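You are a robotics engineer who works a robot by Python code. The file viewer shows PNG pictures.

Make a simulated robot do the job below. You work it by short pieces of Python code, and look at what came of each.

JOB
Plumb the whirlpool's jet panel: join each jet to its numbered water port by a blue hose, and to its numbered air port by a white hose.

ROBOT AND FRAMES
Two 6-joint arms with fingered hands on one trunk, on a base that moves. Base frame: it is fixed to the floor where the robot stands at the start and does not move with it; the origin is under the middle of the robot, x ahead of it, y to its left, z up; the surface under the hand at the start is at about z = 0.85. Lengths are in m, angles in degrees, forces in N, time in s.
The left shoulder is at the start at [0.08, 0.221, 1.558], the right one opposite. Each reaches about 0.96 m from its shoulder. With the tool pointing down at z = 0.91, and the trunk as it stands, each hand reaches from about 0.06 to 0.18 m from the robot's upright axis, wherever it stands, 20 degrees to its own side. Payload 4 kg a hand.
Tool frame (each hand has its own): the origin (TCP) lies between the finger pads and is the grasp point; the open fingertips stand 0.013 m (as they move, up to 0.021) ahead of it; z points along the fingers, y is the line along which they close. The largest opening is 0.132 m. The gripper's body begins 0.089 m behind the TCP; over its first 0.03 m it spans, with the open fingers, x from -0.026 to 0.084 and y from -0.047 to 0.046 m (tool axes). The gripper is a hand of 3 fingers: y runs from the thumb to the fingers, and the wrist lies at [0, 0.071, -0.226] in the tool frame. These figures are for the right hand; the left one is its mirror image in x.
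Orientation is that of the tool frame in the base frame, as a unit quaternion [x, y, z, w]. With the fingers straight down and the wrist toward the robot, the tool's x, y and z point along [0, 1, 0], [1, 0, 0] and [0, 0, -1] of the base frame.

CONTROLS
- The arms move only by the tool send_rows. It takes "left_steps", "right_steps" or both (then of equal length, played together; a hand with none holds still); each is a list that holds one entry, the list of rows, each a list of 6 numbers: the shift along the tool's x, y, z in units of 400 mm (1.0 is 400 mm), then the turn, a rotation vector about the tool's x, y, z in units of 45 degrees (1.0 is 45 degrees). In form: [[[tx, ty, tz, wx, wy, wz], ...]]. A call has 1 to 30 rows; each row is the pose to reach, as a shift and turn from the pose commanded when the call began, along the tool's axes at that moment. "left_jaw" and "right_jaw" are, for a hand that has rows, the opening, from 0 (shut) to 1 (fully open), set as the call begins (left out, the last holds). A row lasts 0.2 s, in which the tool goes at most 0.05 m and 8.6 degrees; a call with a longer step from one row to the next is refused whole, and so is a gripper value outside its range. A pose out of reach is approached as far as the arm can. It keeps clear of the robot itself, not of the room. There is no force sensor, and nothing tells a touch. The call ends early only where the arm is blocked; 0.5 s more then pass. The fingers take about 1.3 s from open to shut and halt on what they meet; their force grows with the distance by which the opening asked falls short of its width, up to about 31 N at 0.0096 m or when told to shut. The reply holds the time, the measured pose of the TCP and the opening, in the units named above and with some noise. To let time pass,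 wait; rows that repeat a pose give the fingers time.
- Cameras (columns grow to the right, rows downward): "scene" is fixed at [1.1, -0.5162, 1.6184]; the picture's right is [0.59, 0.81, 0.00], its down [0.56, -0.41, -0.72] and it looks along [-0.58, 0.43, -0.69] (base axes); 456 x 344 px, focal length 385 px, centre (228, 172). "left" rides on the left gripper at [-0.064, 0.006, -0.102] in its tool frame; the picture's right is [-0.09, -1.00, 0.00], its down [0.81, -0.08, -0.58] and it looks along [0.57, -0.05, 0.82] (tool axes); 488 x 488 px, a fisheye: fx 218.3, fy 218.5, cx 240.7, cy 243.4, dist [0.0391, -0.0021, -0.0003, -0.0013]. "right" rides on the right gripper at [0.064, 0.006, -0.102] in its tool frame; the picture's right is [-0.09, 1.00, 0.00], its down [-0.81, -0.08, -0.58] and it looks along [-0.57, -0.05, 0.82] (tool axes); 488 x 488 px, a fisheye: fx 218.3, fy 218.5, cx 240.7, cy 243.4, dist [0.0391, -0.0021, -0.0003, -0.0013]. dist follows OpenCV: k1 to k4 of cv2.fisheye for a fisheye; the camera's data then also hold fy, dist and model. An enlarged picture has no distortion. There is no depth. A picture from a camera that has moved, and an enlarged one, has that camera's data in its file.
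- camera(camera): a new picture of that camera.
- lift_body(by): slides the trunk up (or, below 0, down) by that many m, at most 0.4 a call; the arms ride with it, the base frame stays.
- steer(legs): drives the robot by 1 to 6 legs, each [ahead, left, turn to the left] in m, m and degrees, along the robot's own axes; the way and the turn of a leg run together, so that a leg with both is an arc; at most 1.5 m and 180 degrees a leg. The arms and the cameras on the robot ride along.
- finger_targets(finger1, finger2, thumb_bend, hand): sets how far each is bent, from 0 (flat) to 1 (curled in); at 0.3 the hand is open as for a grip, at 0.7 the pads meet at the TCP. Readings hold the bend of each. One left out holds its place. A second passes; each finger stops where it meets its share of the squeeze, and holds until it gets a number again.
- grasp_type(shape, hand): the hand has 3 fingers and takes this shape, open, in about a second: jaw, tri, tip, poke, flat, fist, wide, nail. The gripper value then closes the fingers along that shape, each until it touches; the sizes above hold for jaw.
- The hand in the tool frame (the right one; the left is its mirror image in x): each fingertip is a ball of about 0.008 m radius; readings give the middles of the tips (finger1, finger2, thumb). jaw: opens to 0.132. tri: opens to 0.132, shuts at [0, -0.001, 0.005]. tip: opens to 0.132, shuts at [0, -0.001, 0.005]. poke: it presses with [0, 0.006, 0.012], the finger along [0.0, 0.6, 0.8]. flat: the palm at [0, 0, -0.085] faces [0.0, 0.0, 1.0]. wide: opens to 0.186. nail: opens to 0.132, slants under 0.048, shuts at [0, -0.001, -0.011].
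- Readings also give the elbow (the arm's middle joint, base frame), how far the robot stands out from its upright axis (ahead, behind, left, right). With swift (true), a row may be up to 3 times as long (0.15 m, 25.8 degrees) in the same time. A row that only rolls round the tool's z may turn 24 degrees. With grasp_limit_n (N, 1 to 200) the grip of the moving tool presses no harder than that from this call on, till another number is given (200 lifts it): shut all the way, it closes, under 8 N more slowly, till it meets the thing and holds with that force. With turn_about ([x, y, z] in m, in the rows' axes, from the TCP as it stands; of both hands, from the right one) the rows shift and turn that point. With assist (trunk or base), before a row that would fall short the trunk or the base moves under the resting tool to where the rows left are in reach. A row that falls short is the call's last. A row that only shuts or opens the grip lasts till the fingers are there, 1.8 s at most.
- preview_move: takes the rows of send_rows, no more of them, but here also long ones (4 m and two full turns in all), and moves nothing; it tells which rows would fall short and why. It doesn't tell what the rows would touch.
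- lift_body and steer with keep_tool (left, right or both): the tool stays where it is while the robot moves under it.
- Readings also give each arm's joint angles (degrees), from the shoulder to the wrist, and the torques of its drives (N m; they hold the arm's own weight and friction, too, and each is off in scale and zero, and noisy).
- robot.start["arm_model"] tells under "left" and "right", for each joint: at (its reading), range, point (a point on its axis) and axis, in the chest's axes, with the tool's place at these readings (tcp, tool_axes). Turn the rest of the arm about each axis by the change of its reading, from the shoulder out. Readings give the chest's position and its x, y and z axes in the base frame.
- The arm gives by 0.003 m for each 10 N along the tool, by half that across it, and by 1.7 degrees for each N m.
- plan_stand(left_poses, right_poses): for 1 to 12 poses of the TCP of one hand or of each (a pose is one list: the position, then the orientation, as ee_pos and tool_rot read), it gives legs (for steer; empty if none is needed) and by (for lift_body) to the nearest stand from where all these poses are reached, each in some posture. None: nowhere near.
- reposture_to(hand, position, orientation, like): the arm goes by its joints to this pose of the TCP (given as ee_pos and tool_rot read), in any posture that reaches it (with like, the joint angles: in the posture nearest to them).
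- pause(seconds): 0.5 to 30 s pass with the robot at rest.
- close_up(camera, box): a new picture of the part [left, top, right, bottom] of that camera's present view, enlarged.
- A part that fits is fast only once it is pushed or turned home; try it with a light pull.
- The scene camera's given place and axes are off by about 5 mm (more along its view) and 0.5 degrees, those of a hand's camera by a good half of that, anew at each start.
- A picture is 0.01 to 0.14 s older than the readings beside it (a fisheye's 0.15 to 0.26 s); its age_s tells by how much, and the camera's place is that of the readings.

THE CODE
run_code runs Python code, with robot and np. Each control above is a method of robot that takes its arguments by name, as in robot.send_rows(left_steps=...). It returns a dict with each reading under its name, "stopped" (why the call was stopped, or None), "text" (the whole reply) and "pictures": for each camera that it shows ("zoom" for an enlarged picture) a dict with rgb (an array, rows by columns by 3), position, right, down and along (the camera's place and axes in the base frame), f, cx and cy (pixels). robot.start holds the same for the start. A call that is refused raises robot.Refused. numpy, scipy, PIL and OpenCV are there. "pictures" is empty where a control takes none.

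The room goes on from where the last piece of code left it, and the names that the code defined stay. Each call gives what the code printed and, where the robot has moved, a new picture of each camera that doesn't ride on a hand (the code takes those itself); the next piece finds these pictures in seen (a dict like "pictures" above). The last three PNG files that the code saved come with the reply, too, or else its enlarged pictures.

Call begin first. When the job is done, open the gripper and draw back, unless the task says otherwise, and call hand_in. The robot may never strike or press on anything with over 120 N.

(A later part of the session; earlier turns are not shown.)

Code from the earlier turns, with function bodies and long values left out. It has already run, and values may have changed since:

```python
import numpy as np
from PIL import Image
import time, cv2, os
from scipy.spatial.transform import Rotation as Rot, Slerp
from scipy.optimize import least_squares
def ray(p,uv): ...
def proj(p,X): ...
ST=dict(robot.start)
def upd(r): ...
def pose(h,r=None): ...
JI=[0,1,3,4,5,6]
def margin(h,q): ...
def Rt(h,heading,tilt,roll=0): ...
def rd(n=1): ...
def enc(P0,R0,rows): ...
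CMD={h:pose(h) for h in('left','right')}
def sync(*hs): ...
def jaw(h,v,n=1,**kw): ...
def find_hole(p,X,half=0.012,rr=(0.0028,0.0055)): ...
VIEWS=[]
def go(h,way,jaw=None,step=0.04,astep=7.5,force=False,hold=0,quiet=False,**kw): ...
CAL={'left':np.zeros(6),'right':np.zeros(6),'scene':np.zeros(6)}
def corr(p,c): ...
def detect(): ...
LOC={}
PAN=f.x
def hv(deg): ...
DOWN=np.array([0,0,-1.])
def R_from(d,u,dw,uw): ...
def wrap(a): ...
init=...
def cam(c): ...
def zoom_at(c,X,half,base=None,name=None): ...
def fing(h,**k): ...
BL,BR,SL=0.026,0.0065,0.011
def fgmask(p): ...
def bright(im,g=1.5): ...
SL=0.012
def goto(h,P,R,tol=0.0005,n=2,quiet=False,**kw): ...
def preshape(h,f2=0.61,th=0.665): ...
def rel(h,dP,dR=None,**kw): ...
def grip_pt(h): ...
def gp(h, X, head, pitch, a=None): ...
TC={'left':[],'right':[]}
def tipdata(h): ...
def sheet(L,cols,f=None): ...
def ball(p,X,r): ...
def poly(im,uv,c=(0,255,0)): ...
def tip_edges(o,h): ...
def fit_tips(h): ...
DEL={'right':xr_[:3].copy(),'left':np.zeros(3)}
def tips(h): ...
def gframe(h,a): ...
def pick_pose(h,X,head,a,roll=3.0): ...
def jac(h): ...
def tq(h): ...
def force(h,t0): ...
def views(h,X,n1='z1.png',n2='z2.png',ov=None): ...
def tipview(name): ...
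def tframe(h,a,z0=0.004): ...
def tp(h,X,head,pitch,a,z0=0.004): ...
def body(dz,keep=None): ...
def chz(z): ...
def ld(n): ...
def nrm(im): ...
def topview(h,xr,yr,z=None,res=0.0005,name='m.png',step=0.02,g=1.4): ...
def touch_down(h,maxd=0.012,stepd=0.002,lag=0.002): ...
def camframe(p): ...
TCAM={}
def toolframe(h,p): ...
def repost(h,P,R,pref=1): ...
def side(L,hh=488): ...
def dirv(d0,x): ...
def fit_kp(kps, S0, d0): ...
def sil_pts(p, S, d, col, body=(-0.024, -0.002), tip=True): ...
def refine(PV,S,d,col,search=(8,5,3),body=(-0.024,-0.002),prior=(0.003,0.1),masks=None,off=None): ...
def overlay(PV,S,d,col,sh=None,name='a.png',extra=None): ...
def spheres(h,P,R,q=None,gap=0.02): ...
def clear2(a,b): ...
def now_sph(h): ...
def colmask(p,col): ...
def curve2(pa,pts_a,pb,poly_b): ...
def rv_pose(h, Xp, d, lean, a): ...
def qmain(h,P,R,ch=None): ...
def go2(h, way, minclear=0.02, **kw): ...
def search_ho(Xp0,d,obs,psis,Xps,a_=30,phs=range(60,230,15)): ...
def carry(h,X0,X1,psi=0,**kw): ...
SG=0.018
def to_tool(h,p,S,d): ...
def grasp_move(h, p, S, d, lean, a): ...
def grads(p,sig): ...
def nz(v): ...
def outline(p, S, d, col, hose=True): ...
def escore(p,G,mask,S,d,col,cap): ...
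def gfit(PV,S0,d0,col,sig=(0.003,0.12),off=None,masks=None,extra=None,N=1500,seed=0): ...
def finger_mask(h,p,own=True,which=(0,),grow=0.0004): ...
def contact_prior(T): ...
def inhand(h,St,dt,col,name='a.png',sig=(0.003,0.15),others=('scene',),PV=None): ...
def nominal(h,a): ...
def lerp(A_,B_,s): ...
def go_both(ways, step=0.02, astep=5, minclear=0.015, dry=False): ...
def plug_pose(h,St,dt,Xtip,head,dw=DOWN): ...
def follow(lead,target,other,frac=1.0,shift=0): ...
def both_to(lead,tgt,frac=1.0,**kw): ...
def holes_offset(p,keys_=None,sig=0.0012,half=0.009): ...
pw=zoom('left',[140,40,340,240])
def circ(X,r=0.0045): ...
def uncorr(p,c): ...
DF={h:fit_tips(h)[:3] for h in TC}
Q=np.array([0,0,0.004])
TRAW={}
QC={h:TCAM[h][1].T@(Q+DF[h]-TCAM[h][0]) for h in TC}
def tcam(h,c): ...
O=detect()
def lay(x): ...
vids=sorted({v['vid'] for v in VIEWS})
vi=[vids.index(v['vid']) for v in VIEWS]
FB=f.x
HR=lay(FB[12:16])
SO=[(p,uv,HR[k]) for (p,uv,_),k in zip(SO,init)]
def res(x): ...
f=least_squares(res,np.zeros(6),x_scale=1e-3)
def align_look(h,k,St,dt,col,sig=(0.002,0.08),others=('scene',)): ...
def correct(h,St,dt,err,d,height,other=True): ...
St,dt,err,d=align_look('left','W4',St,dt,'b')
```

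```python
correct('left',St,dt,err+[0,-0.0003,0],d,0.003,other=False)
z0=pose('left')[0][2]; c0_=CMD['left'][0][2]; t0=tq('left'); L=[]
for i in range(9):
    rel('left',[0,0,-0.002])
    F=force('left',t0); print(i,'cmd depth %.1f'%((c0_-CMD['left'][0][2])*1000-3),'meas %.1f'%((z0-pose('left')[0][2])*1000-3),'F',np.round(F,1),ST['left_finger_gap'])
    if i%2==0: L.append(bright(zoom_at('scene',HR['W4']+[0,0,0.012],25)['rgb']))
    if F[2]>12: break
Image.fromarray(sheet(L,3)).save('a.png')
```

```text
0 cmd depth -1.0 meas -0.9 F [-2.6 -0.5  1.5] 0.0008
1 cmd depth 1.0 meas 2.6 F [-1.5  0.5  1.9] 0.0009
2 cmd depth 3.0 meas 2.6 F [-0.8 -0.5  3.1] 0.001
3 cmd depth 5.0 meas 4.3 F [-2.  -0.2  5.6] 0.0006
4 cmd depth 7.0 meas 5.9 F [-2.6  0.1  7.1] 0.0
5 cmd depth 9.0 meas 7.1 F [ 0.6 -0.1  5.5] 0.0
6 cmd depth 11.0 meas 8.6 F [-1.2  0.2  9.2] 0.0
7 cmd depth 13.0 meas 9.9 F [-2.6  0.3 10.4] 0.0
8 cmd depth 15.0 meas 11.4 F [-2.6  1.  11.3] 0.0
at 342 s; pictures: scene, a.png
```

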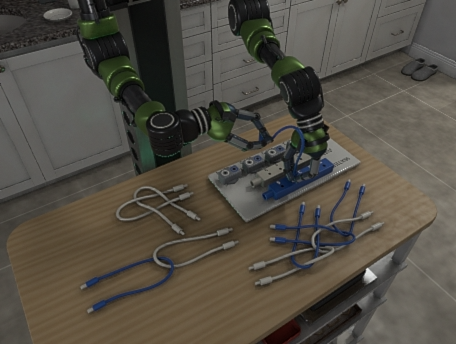

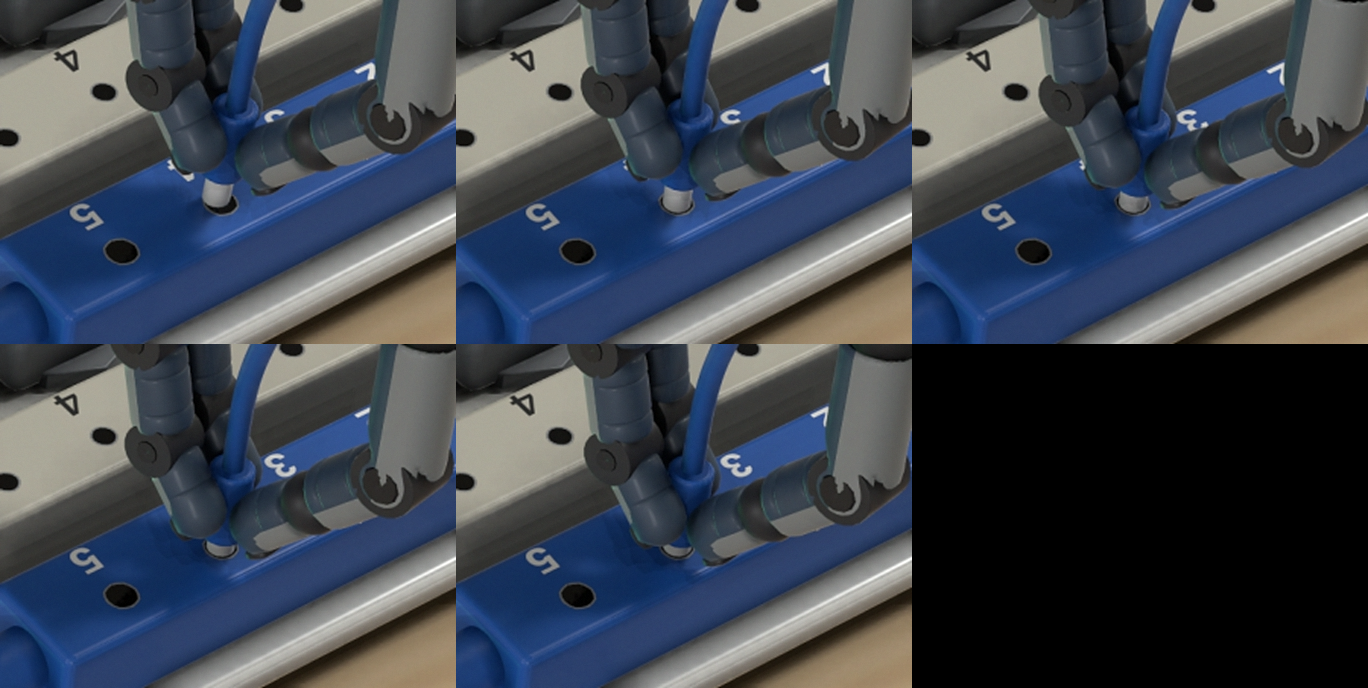

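```python
rel('left',[0,0,0.003])
jaw('left',0.018/0.132); rd()
def depth_look(h,k,col,dep0=0.009,name='a.png',others=('scene',)):
    X=HR[k]+[0,0,0.012]; base=cam(h)
    PV=[zoom_at(h,X,48,base)]+[zoom_at(c,X,30 if c=='scene' else 41) for c in others]
    pw=zoom_at(h,HR[k]+0.03*nz((base['position']-HR[k])*[1,1,0]),85,base); o,ks=holes_offset(pw)
    if o is not None: PV[0]=dict(PV[0],position=PV[0]['position']-o)
    def pr(S,d):
        Y=S+d*((HR[k][2]-S[:,2])/d[:,2])[:,None]; return -0.5*(((Y-HR[k])[:,:2]/0.0004)**2).sum(1)
    S,d,sh,q=gfit(PV,HR[k]+[0,0,SL-dep0],DOWN,col,(0.003,0.06),off=[0.0003 if o is not None else 0.001]+[0.0003]*len(others),extra=pr)
    overlay(PV,S,d,col,sh,name)
    print(k,'shoulder above face %.1f mm'%((S[2]-HR[k][2])*1000),'tilt',np.round(np.degrees(d[:2]),1),q,ks)
    return S,d,PV
S,d,PV=depth_look('left','W4','b')
Image.fromarray(side([bright(p['rgb'],1.6) for p in PV])).save('b.png')
```

```text
W4 shoulder above face 6.1 mm tilt [ 0.6 -5.2] [0.48 0.3 ] ['W3']
at 344 s; pictures: scene, a.png, b.png
```

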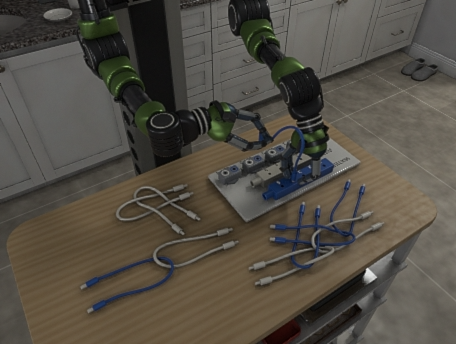

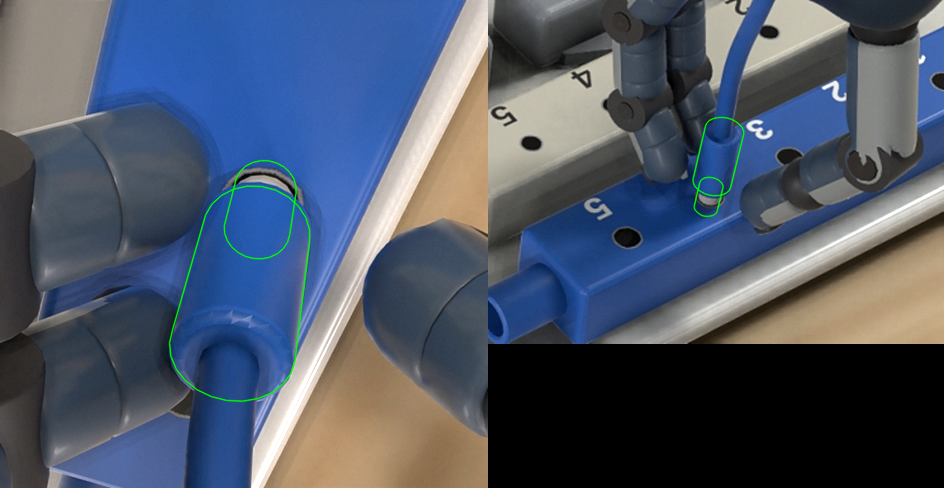

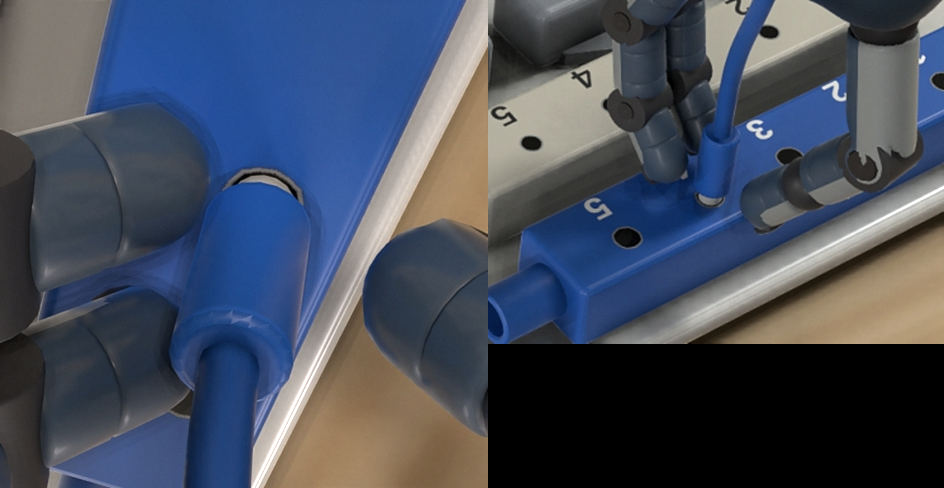

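```python
P,R=pose('left'); print('tips',tips('left')-HR['W4'],R[:,2])
def rim_pose(h,k,head,a,hz,o=np.zeros(3)):
    c=1 if h=='right' else -1; dt=np.array([c*np.sin(np.radians(a)),0,np.cos(np.radians(a))])
    R=R_from(dt,np.array([c,0,0.]),DOWN,hv(head)); return HR[k]+o+[0,0,hz]-R@np.array([0,0.005,0.004]),R
o=np.array([0.001,0,0])
P,R=rim_pose('left','W4',100,5,0.004+BL+0.010,o)
goto('left',P,R,step=0.01)
fing('left',finger1=0.70,finger2=0.70,thumb_bend=0.70); print(ST['left_fingertips'])
z0=pose('left')[0][2]; c0_=CMD['left'][0][2]; t0=tq('left'); L=[]
def snap(k,h='left'):
    return side([bright(zoom_at('scene',HR[k]+[0,0,0.014],25)['rgb']),cv2.resize(bright(zoom_at(h,HR[k]+[0,0,0.014],48)['rgb']),(344,344))],344)
L.append(snap('W4'))
for i in range(9):
    rel('left',[0,0,-0.002])
    F=force('left',t0); print(i,'cmd %.1f'%((c0_-CMD['left'][0][2])*1000),'meas %.1f'%((z0-pose('left')[0][2])*1000),'F',np.round(F,1),np.round((tips('left')[:,2]-HR['W4'][2])*1000,1),np.array(ST['left_fingertips'])[:,1])
    if i in(2,5): L.append(snap('W4'))
    if F[2]>24: break
L.append(snap('W4'))
Image.fromarray(sheet(L,2)).save('a.png')
```

```text
tips [[-0.0168  0.0095  0.0156]
 [-0.0118 -0.0136  0.0188]
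 [ 0.0206  0.0038  0.0148]] [-0.0738 -0.1464 -0.9865]
left at [0.6329 0.0338 0.9378] err [0.  0.3 0.3] ang 0.2 q [ -21.   20.   76.  -18.  -60. -144.]
[[-0.0116, 0.0096, 0.004], [0.0121, 0.0089, 0.0047], [-0.0002, -0.0092, 0.0045]]
0 cmd 2.0 meas 0.8 F [-2.2  0.2  2.1] [36.  40.2 38.8] [ 0.0082  0.0074 -0.0092]
1 cmd 4.0 meas 3.0 F [-2.3  0.5  2.8] [35.5 38.  36.6] [ 0.0077  0.0074 -0.0092]
2 cmd 6.0 meas 4.0 F [-2.9  0.5  5.3] [34.1 36.1 35.7] [ 0.008   0.0076 -0.0092]
3 cmd 8.0 meas 3.8 F [-3.   0.4  8.9] [34.5 36.1 35.8] [ 0.0083  0.0084 -0.0092]
4 cmd 10.0 meas 4.3 F [-4.   0.  11.6] [35.2 37.  35.4] [ 0.0071  0.0073 -0.0092]
5 cmd 12.0 meas 4.8 F [-4.5  0.1 15. ] [34.7 36.5 34.9] [ 0.0071  0.0073 -0.0092]
6 cmd 14.0 meas 6.5 F [-5.8  0.8 18. ] [32.9 34.9 33.2] [ 0.0071  0.0073 -0.0092]
7 cmd 16.0 meas 6.3 F [-6.4  1.2 20.1] [33.  36.  33.4] [ 0.0056  0.0071 -0.0092]
8 cmd 18.0 meas 8.9 F [-5.6  1.1 20.8] [30.4 33.4 30.8] [ 0.0056  0.0071 -0.0092]
at 353 s; pictures: scene, a.png
```

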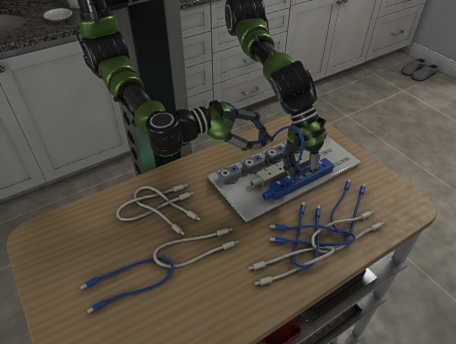

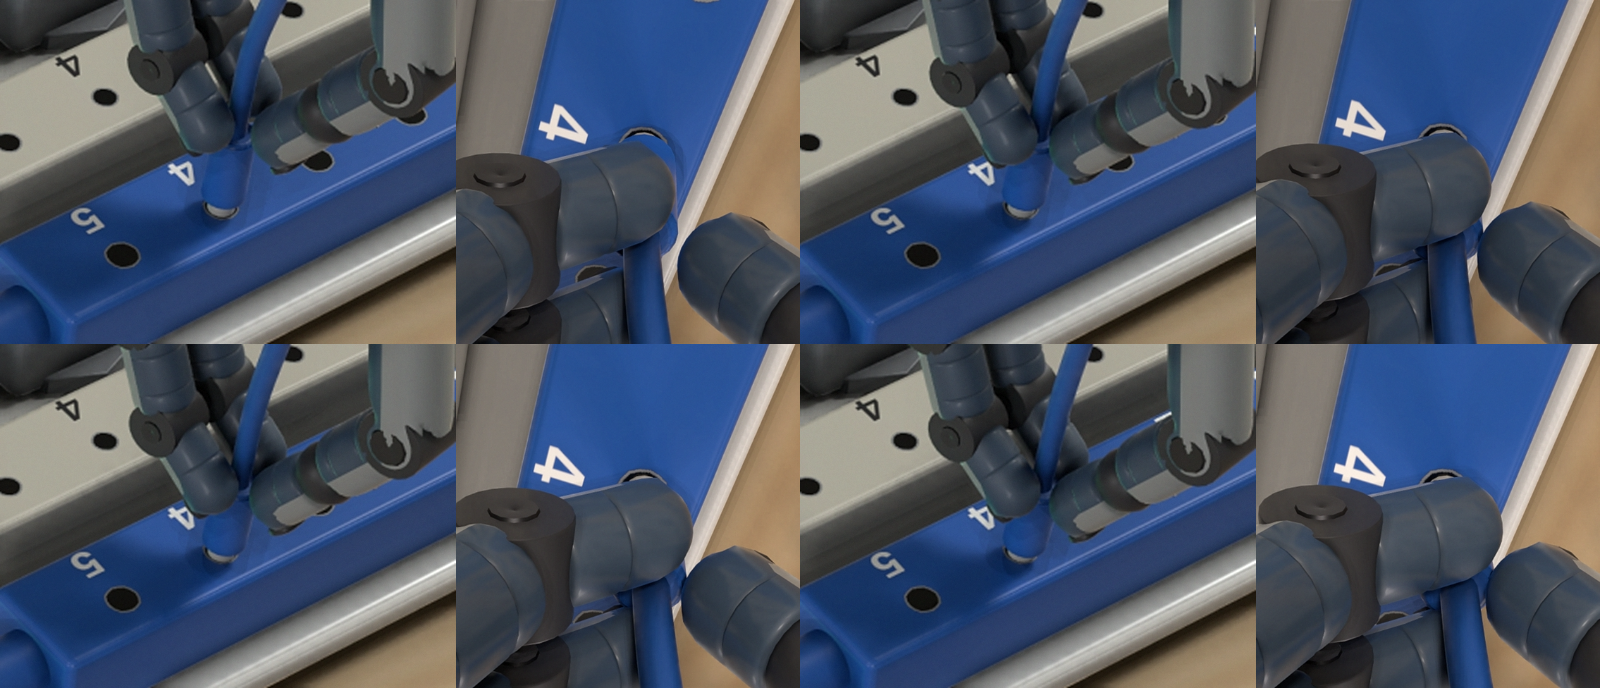

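```python
rel('left',[0,0,0.010],step=0.005)
fing('left',finger1=0.58,finger2=0.58,thumb_bend=0.58)
def side_pose(h,k,head,dist=0.045,a=35,hz=0.040):
    P,R=rim_pose(h,k,head,a,hz); return P+dist*hv(head),R
P,R=CMD['left']
go2('left',[(P+0.035*hv(100)+[0,0,0.01],R),side_pose('left','W4',100)],step=0.015); rd()
print(cam('left')['position']-HR['W4'])
S,d,PV=depth_look('left','W4','b')
Image.fromarray(side([bright(p['rgb'],1.6) for p in PV])).save('b.png')
```

```text
left at [0.6233 0.0809 0.9375] err mm [-0.4  1.1  0.7] ang 0.6 gap 0.0368 q [  -3.   10.   83.   22.  -46. -162.]
[-0.0294  0.1529  0.0891]
W4 shoulder above face 5.6 mm tilt [-4.1  1.7] [0.51 0.48] ['A2', 'W2', 'A3', 'W3']
at 358 s; pictures: scene, a.png, b.png
```

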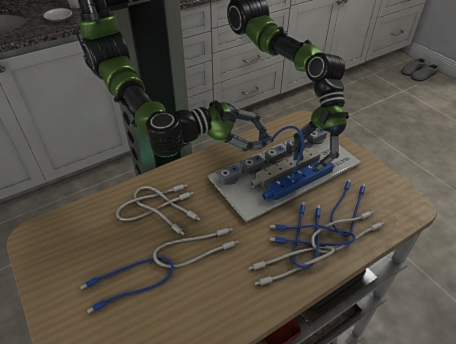

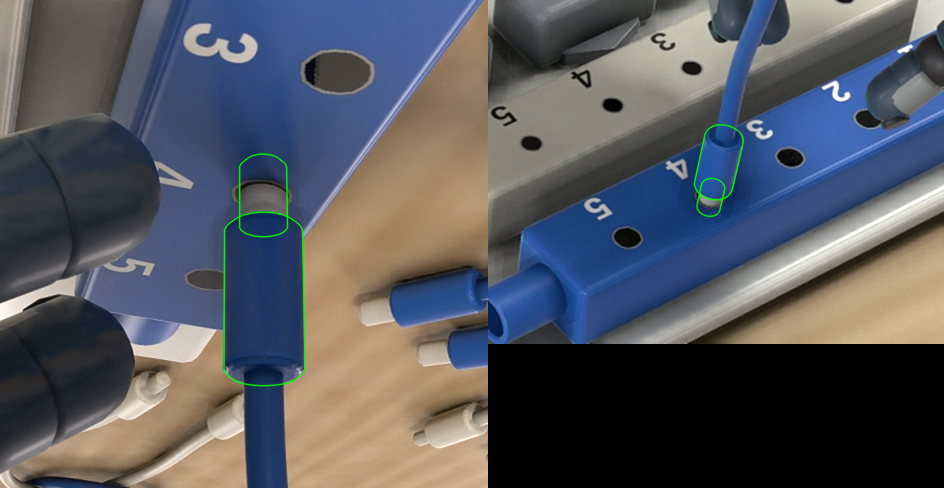

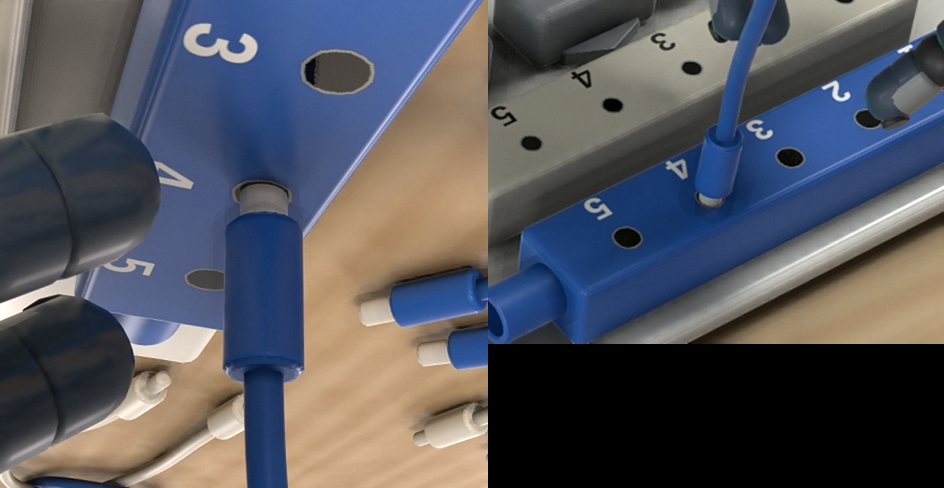

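```python
P,R=rim_pose('left','W4',100,8,0.0056+0.020,np.array([0.0008,0,0]))
go2('left',[(P+0.035*hv(100)+[0,0,0.005],R)],step=0.015,jaw=0.024/0.132)
goto('left',P,R,step=0.01)
jaw('left',0.002/0.132,grasp_limit_n=5); print(ST['left_fingertips'])
t0=tq('left'); z0=pose('left')[0][2]; L=[snap('W4')]
def dither(h,dz,rad,turns=2,n=6):
    P0,R0=CMD[h]; N=turns*n
    rows=[(P0+[rad*np.cos(2*np.pi*i/n)*(i<N),rad*np.sin(2*np.pi*i/n)*(i<N),-dz*min(1,(i+1)/(N*0.6))],R0) for i in range(N+1)]
    r=upd(robot.send_rows(**{h+'_steps':[enc(P0,R0,rows)]})); CMD[h]=rows[-1]
    if r['stopped']: print('STOPPED',r['stopped']); sync(h)
for i in range(3):
    dither('left',0.003,0.0015)
    print(i,'meas %.1f'%((z0-pose('left')[0][2])*1000),'F',np.round(force('left',t0),1),ST['left_finger_gap']); L.append(snap('W4'))
Image.fromarray(sheet(L,2)).save('a.png')
```

```text
left at [0.6279 0.0694 0.9279] err mm [ 1.3  1.2 -0.2] ang 0.4 gap 0.025 q [ -16.   17.   80.  -13.  -57. -148.]
left at [0.6323 0.0332 0.9223] err [-0.3 -0.6 -0.8] ang 0.4 q [ -20.   19.   75.  -16.  -56. -143.]
[[-0.0121, 0.0098, 0.005], [0.0122, 0.0108, 0.0051], [-0.0002, -0.009, 0.0035]]
0 meas -0.4 F [ 2.1 -1.   1.5] 0.0055
1 meas 2.9 F [0.6 0.  6.1] 0.0057
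2 meas 3.2 F [-0.4  0.2  5.6] 0.0057
at 372 s; pictures: scene, a.png
```

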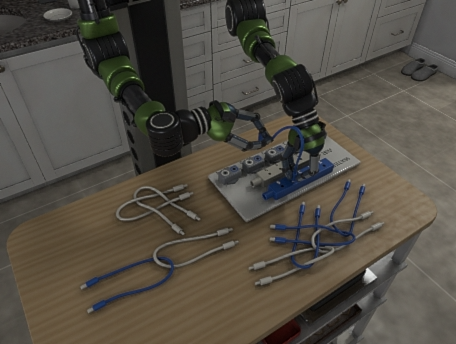

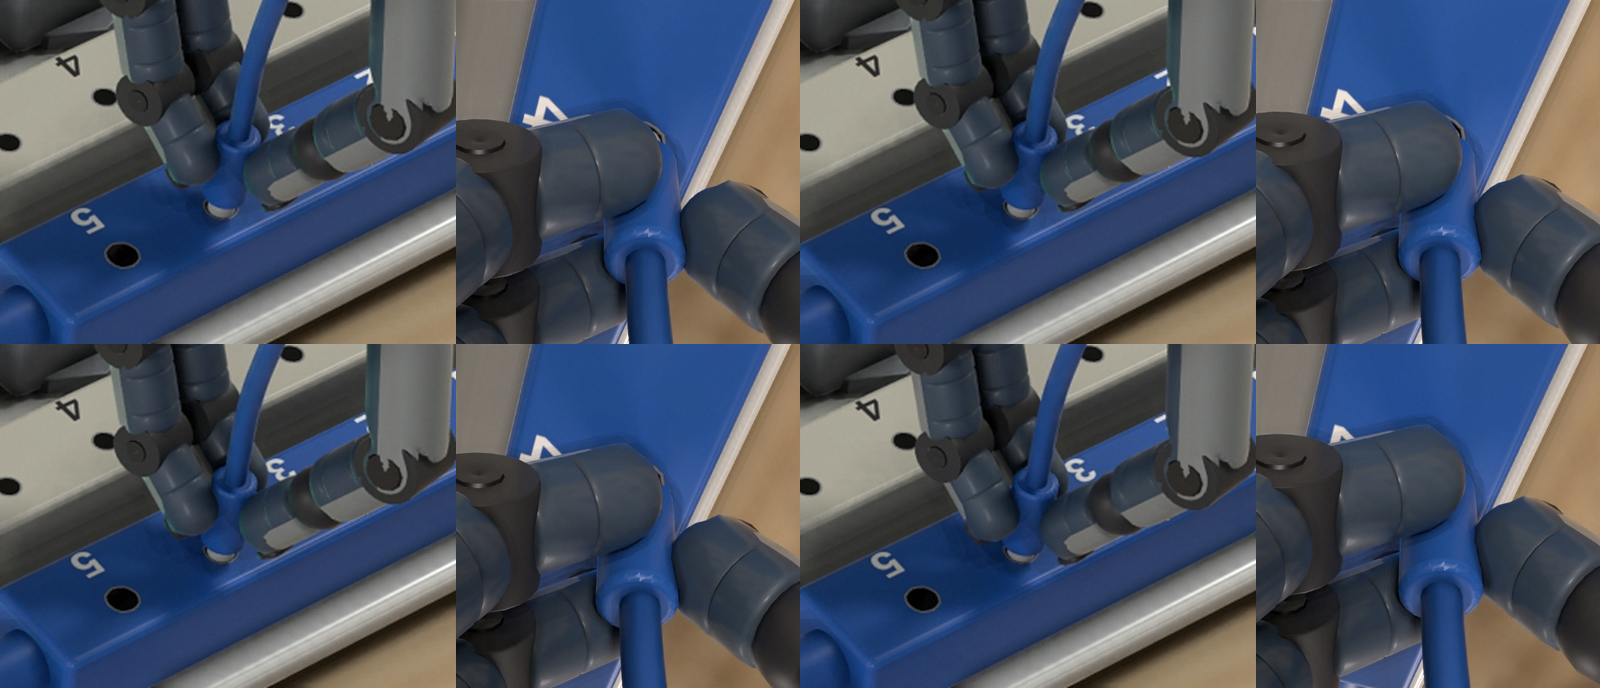

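```python
rel('left',[0,0,0.005]); jaw('left',0.016/0.132)
P,R=rim_pose('left','W4',100,0,0.0056+BL+0.010,np.array([0.0005,0,0]))
goto('left',P,R,step=0.01)
fing('left',finger1=0.705,finger2=0.705,thumb_bend=0.72); print(ST['left_fingertips'])
z0=pose('left')[0][2]; c0_=CMD['left'][0][2]; t0=tq('left'); L=[]
def ssnap(k): return bright(zoom_at('scene',HR[k]+[0,0,0.014],19)['rgb'])
L.append(ssnap('W4'))
for i in range(11):
    rel('left',[0,0,-0.0025])
    F=force('left',t0); print(i,'cmd %.1f'%((c0_-CMD['left'][0][2])*1000),'meas %.1f'%((z0-pose('left')[0][2])*1000),'F',np.round(F,1),np.round((tips('left')[:,2]-HR['W4'][2])*1000,1),np.array(ST['left_fingertips'])[:,1],np.round((pose('left')[0]-CMD['left'][0])[:2]*1000,1))
    if i%2: L.append(ssnap('W4'))
    if F[2]>38 or tips('left')[:,2].mean()-HR['W4'][2]<0.026: break
L.append(ssnap('W4'))
Image.fromarray(sheet(L,4,0.85)).save('a.png')
```

```text
left at [0.6332 0.0343 0.9396] err [0.8 1.1 0.5] ang 0.6 q [ -23.   22.   74.  -23.  -63. -143.]
[[-0.0121, 0.0089, 0.0061], [0.0127, 0.0099, 0.0063], [-0.0001, -0.0076, 0.0024]]
0 cmd 2.5 meas 0.5 F [-1.2 -0.2  2.7] [37.9 37.5 41.7] [ 0.0078  0.0092 -0.0076] [ 2.  -0.6]
1 cmd 5.0 meas 1.1 F [-1.2 -0.8  5.3] [37.3 38.3 41.1] [ 0.0078  0.0094 -0.0076] [ 1.1 -0.5]
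2 cmd 7.5 meas 3.2 F [ 0.6 -1.2  5. ] [35.2 36.8 39.1] [ 0.0078  0.0078 -0.0076] [1.  0.4]
3 cmd 10.0 meas 4.4 F [-2.8 -0.5 11. ] [35.8 34.8 37.9] [ 0.0078  0.0072 -0.0076] [0.9 0.3]
4 cmd 12.5 meas 4.5 F [-3.1 -0.4 13.8] [35.6 34.7 37. ] [ 0.0078  0.0072 -0.0063] [ 0.7 -0.4]
5 cmd 15.0 meas 5.2 F [-3.3  0.1 16. ] [34.9 34.  36.3] [ 0.0078  0.0072 -0.0063] [ 1.  -1.7]
6 cmd 17.5 meas 5.5 F [-4.2  0.4 20.5] [34.6 33.7 36. ] [ 0.0078  0.0072 -0.0063] [ 1.3 -1.7]
7 cmd 20.0 meas 9.9 F [-2.1  0.  16.8] [30.2 29.3 31.6] [ 0.0078  0.0072 -0.0063] [ 1.2 -1.4]
8 cmd 22.5 meas 10.4 F [-4.8  0.6 22.8] [29.7 28.8 31.1] [ 0.0078  0.0072 -0.0063] [ 1.2 -1.5]
STOPPED None [0.6345 0.0328 0.926 ] [0.6324 0.0332 0.9141]
Traceback (most recent call last):
  File "code79", line 10, in <module>
    rel('left',[0,0,-0.0025])
    ~~~^^^^^^^^^^^^^^^^^^^^^^
  File "code26", line 3, in rel
    P,R=CMD[h]; return go(h,(P+np.asarray(dP,float),R if dR is None else dR@R),quiet=True,**kw)
                       ~~^^^^^^^^^^^^^^^^^^^^^^^^^^^^^^^^^^^^^^^^^^^^^^^^^^^^^^^^^^^^^^^^^^^^^^
  File "code15", line 20, in go
    print('STOPPED',r['stopped'],P,part[-1][0]); sync(h); raise RuntimeError('stopped')
                                                          ^^^^^^^^^^^^^^^^^^^^^^^^^^^^^
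RuntimeError: stopped
at 384 s; pictures: scene, 722_zoom.png, 726_zoom.png, 730_zoom.png
```

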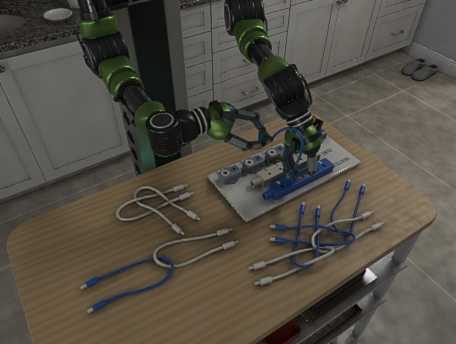

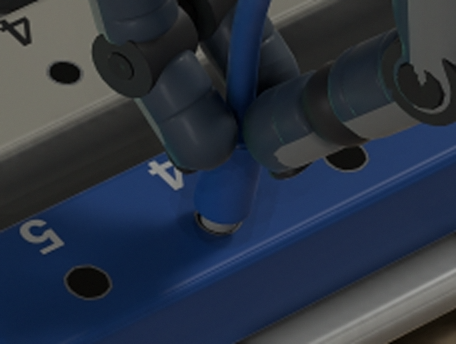

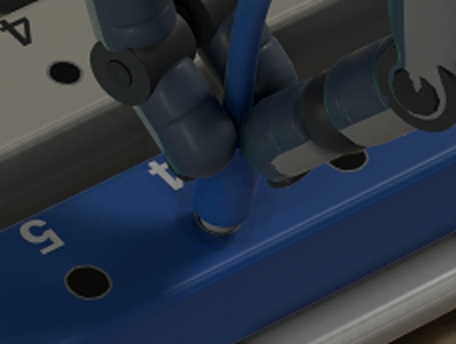

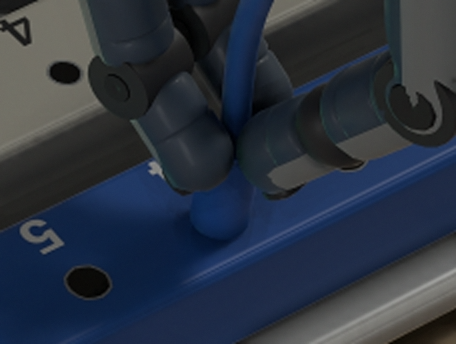

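```python
rel_=lambda h,dz: upd(robot.send_rows(**{h+'_steps':[enc(*pose(h),[(pose(h)[0]+[0,0,dz*(i+1)/4],pose(h)[1]) for i in range(4)])]}))
rel_('left',0.018); sync('left'); print((tips('left')[:,2]-HR['W4'][2])*1000)
fing('left',finger1=0.58,finger2=0.58,thumb_bend=0.58)
P,R=CMD['left']
go2('left',[(P+0.035*hv(100)+[0,0,0.005],R),side_pose('left','W4',100)],step=0.015); rd()
S,d,PV=depth_look('left','W4','b',dep0=0.012)
Image.fromarray(side([bright(p['rgb'],1.6) for p in PV]+[cam('left')['rgb']])).save('b.png')
```

```text
[32.7576 32.4188 36.5606]
left at [0.6215 0.0809 0.938 ] err mm [-2.2  1.1  1.2] ang 0.1 gap 0.0459 q [  -3.   10.   83.   23.  -47. -163.]
W4 shoulder above face -0.0 mm tilt [-0.1 -0.8] [0.43 0.41] ['A2', 'W2', 'A3', 'W3']
at 390 s; pictures: scene, a.png, b.png
```

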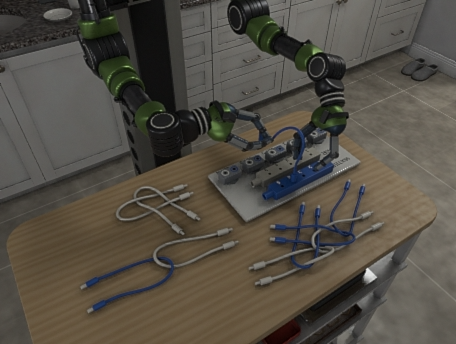

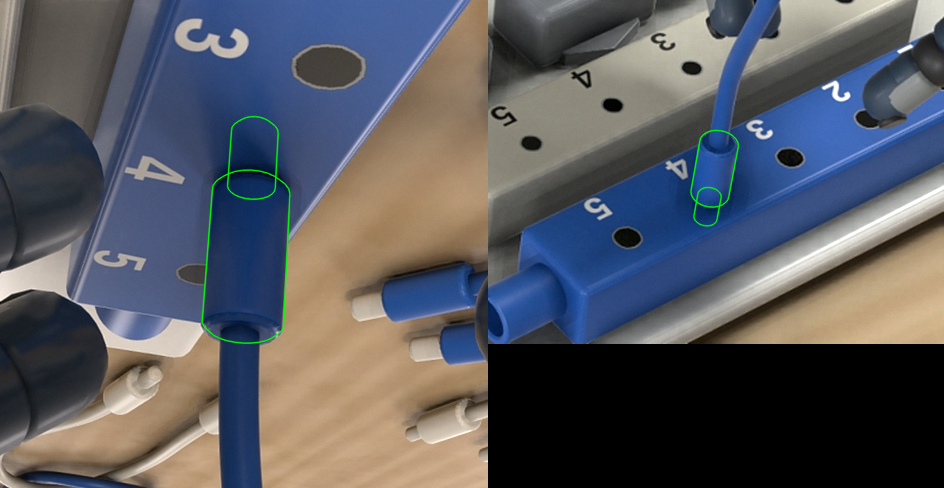

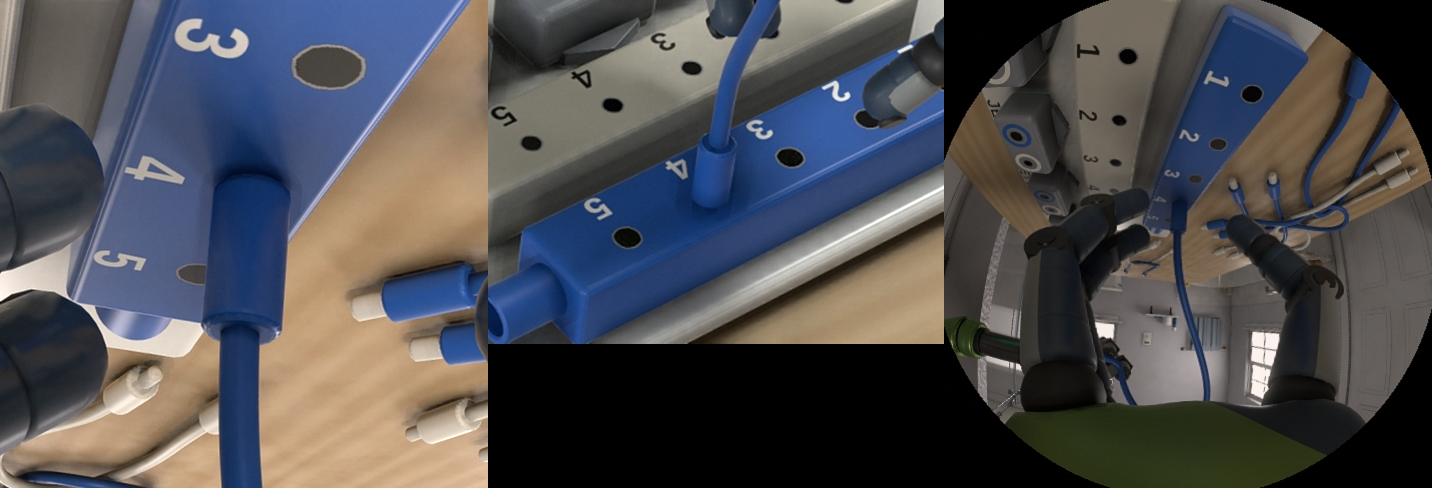

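```python
def search_near(stub,tops,a_=15,heads=range(-90,31,15),tilts=(-30,-15,0,15),phs=range(75,181,15),n=8,hg='right'):
    hr='left' if hg=='right' else 'right'; out=[]
    for top in tops:
      top=np.array(top,float)
      for hd in heads:
        for tl in tilts:
            Rg=Rt(hg,hd,tl); Pg=top+[0,0,0.006]-Rg@stub; qg=qmain(hg,Pg,Rg)
            if qg is None or margin(hg,qg)<5 or qg[6]*ST[hg+'_joint angles'][6]<0 and abs(qg[6])>100: continue
            sg=spheres(hg,Pg,Rg,qg,0.0); hdir=np.degrees(np.arctan2(*(Pg-top)[1::-1]))
            for ph in phs:
                P,R=rv_pose(hr,top-[0,0,BL-SG],DOWN,hv(ph),a_); q=qmain(hr,P,R)
                if q is None or margin(hr,q)<8 or q[6]>0: continue
                c=clear2(spheres(hr,P,R,q,0.03),sg); dev=wrap(hdir-(ph+206))
                out.append((round(float(min(c,0.035)-0.0005*max(0,abs(dev)-15)),3),top.tolist(),hd,tl,ph,round(float(c),3),round(float(dev)),np.round(qg[JI]).astype(int).tolist(),np.round(q[JI]).astype(int).tolist()))
    for r in sorted(out,reverse=True)[:n]: print(r)
stub=np.array([-0.058,-0.040,0.005])
search_near(stub,([0.50,-0.05,0.99],[0.54,-0.08,0.99]),n=14)
```

```text
(0.031, [0.54, -0.08, 0.99], -30, -15, 105, 0.031, -16, [1, 20, 83, 41, -92, 130], [-34, 13, 93, -22, -70, -124])
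(0.031, [0.54, -0.08, 0.99], -45, -15, 90, 0.031, -16, [2, 14, 92, 38, -86, 142], [-32, 13, 93, -11, -65, -142])
(0.031, [0.54, -0.08, 0.99], -60, -15, 75, 0.031, -16, [2, 7, 100, 31, -79, 155], [-29, 14, 91, 3, -63, -161])
(0.031, [0.5, -0.05, 0.99], -15, -15, 120, 0.031, -16, [-4, 20, 83, 43, -99, 123], [-37, 7, 101, -32, -80, -109])
(0.031, [0.5, -0.05, 0.99], -30, -15, 105, 0.031, -16, [-2, 14, 92, 41, -92, 134], [-34, 6, 103, -22, -72, -125])
(0.031, [0.5, -0.05, 0.99], -45, -15, 90, 0.031, -16, [-1, 8, 100, 36, -85, 146], [-31, 6, 102, -10, -67, -143])
(0.031, [0.5, -0.05, 0.99], -60, -15, 75, 0.031, -16, [-2, 1, 108, 29, -78, 160], [-28, 7, 101, 3, -66, -162])
(0.03, [0.54, -0.08, 0.99], -15, -15, 120, 0.03, -16, [0, 26, 73, 43, -98, 118], [-37, 14, 91, -32, -78, -108])
(0.028, [0.54, -0.08, 0.99], -15, -30, 120, 0.03, -18, [1, 36, 51, 47, -100, 118], [-37, 14, 91, -32, -78, -108])
(0.028, [0.54, -0.08, 0.99], -30, -30, 105, 0.03, -18, [4, 27, 65, 49, -96, 131], [-34, 13, 93, -22, -70, -124])
(0.028, [0.54, -0.08, 0.99], -45, -30, 90, 0.03, -18, [6, 19, 78, 48, -89, 143], [-32, 13, 93, -11, -65, -142])
(0.028, [0.54, -0.08, 0.99], -60, -30, 75, 0.03, -18, [7, 11, 90, 45, -81, 155], [-29, 14, 91, 3, -63, -161])
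(0.028, [0.5, -0.05, 0.99], -15, -30, 120, 0.03, -18, [-2, 28, 65, 48, -102, 125], [-37, 7, 101, -32, -80, -109])
(0.028, [0.5, -0.05, 0.99], -30, -30, 105, 0.03, -18, [1, 20, 77, 49, -96, 136], [-34, 6, 103, -22, -72, -125])
at 390 s; pictures: none, as the robot has not moved
```

```python
AR=15
top=np.array([0.53,-0.07,0.99])
P,R=rv_pose('left',top-[0,0,BL-SG],DOWN,hv(105),AR)
go2('left',[(CMD['left'][0]+[-0.02,0.05,0.05],CMD['left'][1]),(P+0.17*hv(105)+[0.03,0,0],R)],jaw=0.3)
Rg=Rt('right',-30,-15); Pg=top+[0,0,0.006]-Rg@stub
go2('right',(Pg,Rg),step=0.015,astep=5)
go2('left',(P+0.055*hv(105),R)); upd(robot.pause(seconds=2))
PV=[zoom_at('left',top-[0,0,0.015],55),zoom_at('scene',top-[0,0,0.015],45)]
overlay(PV+[cam('left')],top-[0,0,BL],DOWN,'b')
```

```text
left at [0.521  0.098  0.9864] err mm [1.9 1.9 0.5] ang 0.4 gap 0.0396 q [ -13.   -2.  111.   -8.  -68. -146.]
right at [ 0.5595 -0.1323  0.9867] err mm [-0.1  1.   0.9] ang 0.4 gap 0.0 q [  0.  18.  87.  41. -93. 131.]
left at [ 0.5178 -0.0136  0.9877] err mm [-1.1  1.4  1.8] ang 0.2 gap 0.0396 q [ -29.    4.  104.  -19.  -71. -130.]
at 399 s; pictures: scene, a.png
```

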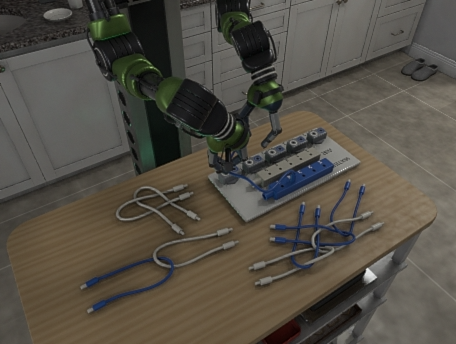

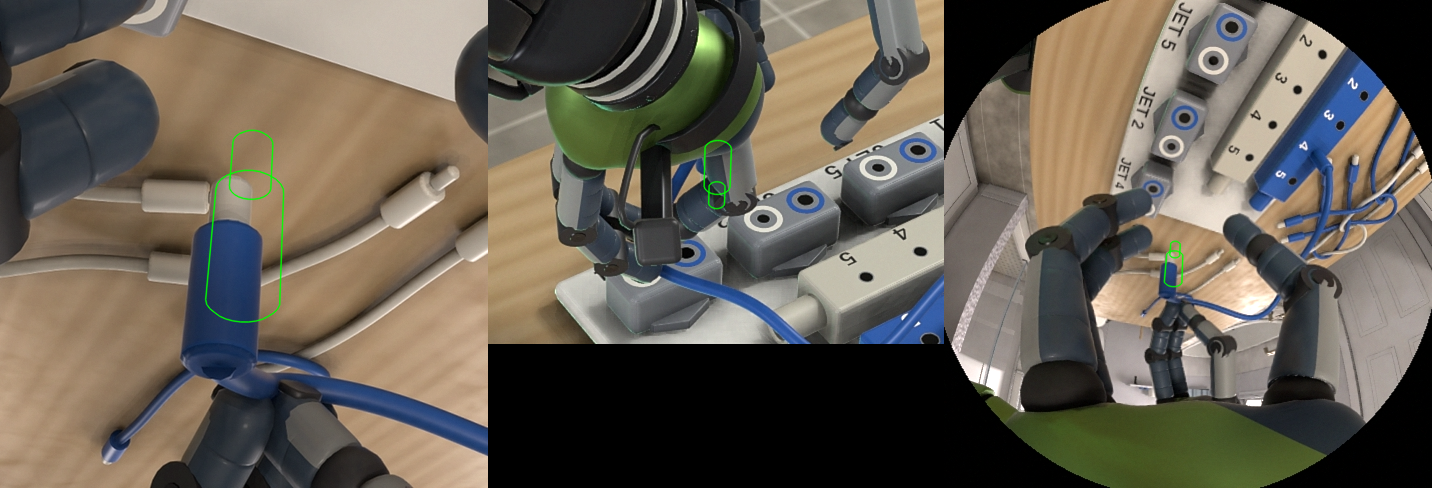

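```python
S,d,e=fit_kp([(PV[0],SL,(233,186)),(PV[0],-BL,(218,360))],top-[0,0,BL],DOWN)
def kp_vertical(p,tip,rear):
    f=least_squares(lambda x:np.r_[proj(p,x+SL*DOWN)-tip,proj(p,x-BL*DOWN)-rear],p['position']+0.17*ray(p,tip)[1],x_scale=1e-3); return f.x
S=kp_vertical(PV[0],(233,186),(218,360)); print(S)
S,d,sh,q=gfit(PV[:1],S,DOWN,'b',(0.006,0.03)); print(S,d,q)
p1=PV[0]
P,R=grasp_move('left',p1,S,d,hv(105),AR)
go2('left',(P+0.03*hv(105)+[0,0,0.0],R),jaw=0.2,step=0.015); rd()
p2=zoom_at('left',S-0.01*d,55); p3=zoom_at('right',S-0.01*d,55)
S,d,sh,q=gfit([p2,p1],S,d,'b',(0.004,0.03),off=[1e-5,0.0006]); print(S,d,q,sh)
overlay([p2,p1,p3],S,d,'b',sh+[0])
```

```text
[ 0.5286 -0.0779  0.9708]
[ 0.5291 -0.0802  0.9689] [ 0.0033  0.0115 -0.9999] [0.54]
left at [ 0.5219 -0.0502  0.9905] err mm [-0.4  1.   2.5] ang 0.4 gap 0.0261 q [ -33.    8.  101.  -22.  -72. -126.]
[ 0.5282 -0.0733  0.9711] [ 0.003   0.0144 -0.9999] [0.67 0.59] [array([0., 0., 0.]), array([-0.0005, -0.0015,  0.0016])]
at 401 s; pictures: scene, a.png
```

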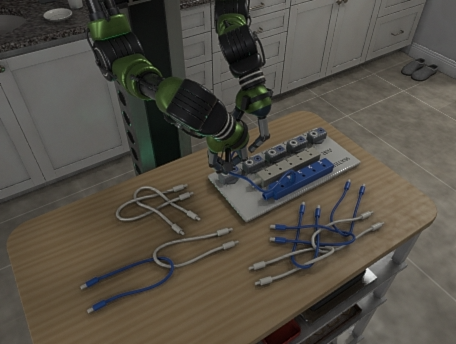

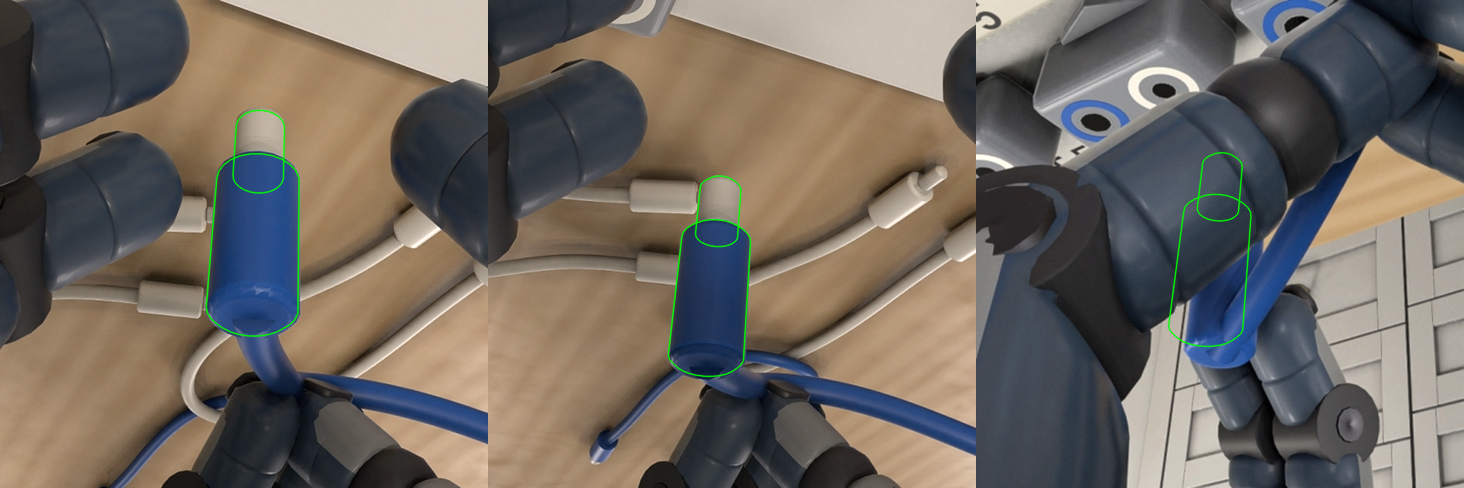

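```python
S=S+0.002*nz(p2['position']-S)
P,R=grasp_move('left',p2,S,d,hv(105),AR)
go2('left',(P+0.004*hv(105),R),step=0.012,minclear=0.008); rd()
p4=zoom_at('left',S-0.01*d,55); p3=zoom_at('right',S-0.01*d,55)
S,d,sh,q=gfit([p4,p2,p1],S,d,'b',(0.004,0.03),off=[1e-5,0.0006,0.0006],masks=[finger_mask('left',p4),None,None]); print(S,d,q,sh)
overlay([p4,p2,p3],S,d,'b',sh[:2]+[0])
print('in tool',to_tool('left',p4,S-SG*d,d))
```

```text
left at [ 0.5267 -0.0675  0.9939] err mm [-0.9  1.4  0.8] ang 0.5 gap 0.0266 q [ -35.   10.   98.  -23.  -73. -125.]
[ 0.5272 -0.0739  0.972 ] [ 0.0022  0.0118 -0.9999] [0.66 0.68 0.58] [array([ 0., -0.,  0.]), array([ 0.0009,  0.0009, -0.0006]), array([ 0.0004, -0.0006,  0.0009])]
in tool (array([0.0053, 0.003 , 0.007 ]), array([-0.2529,  0.0026,  0.9675]))
at 403 s; pictures: scene, a.png
```

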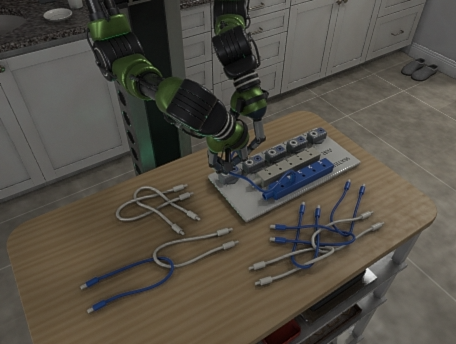

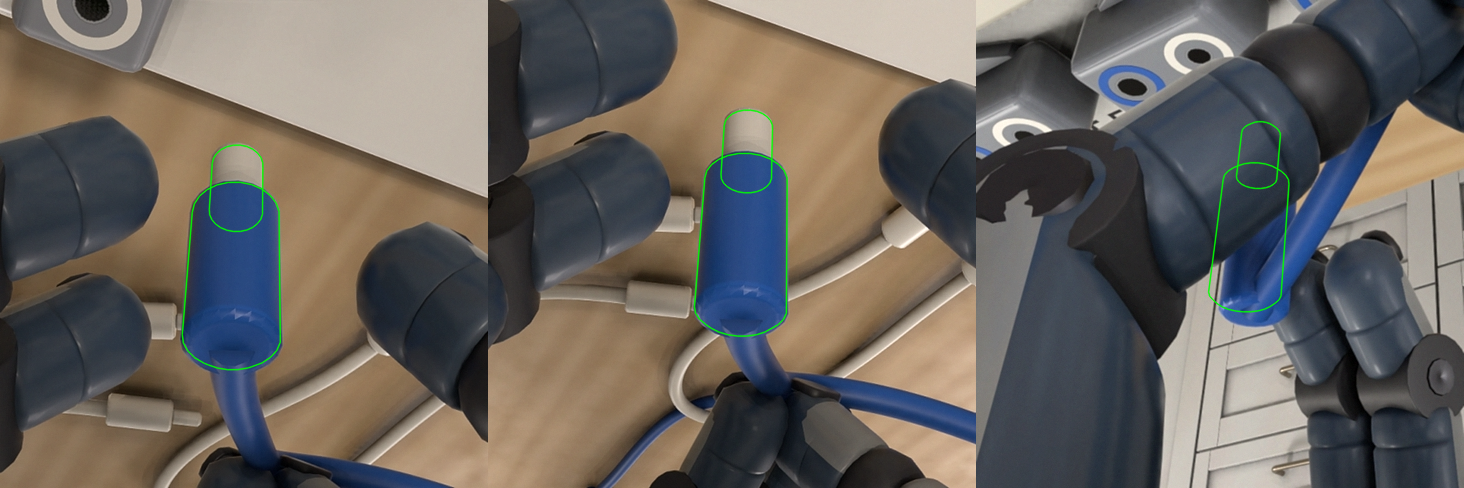

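```python
S=S+0.002*nz(p4['position']-S)
P,R=grasp_move('left',p4,S,d,hv(105),AR)
go('left',(P,R),jaw=0.13)
jaw('left',0.002/0.132,grasp_limit_n=5); print(ST['left_fingertips'],ST['left_finger_gap'])
St,dt,PV=inhand('left',*nominal('left',10),'b',others=())
```

```text
left at [ 0.5281 -0.0712  0.992 ] err mm [-1.1  1.9 -1. ] ang 0.3 gap 0.0214 q [ -35.   11.   98.  -23.  -73. -125.]
[[-0.0121, 0.012, 0.0048], [0.0124, 0.0044, 0.0054], [-0.0001, -0.0116, 0.0049]] 0.0023
in hand: shoulder [-2.6  5.7 17.1] dir [-0.109  0.238  0.965] a 6 axis at z=4: [-1.2  2.6] s 12.9 q [0.56] sh []
at 405 s; pictures: scene, a.png
```

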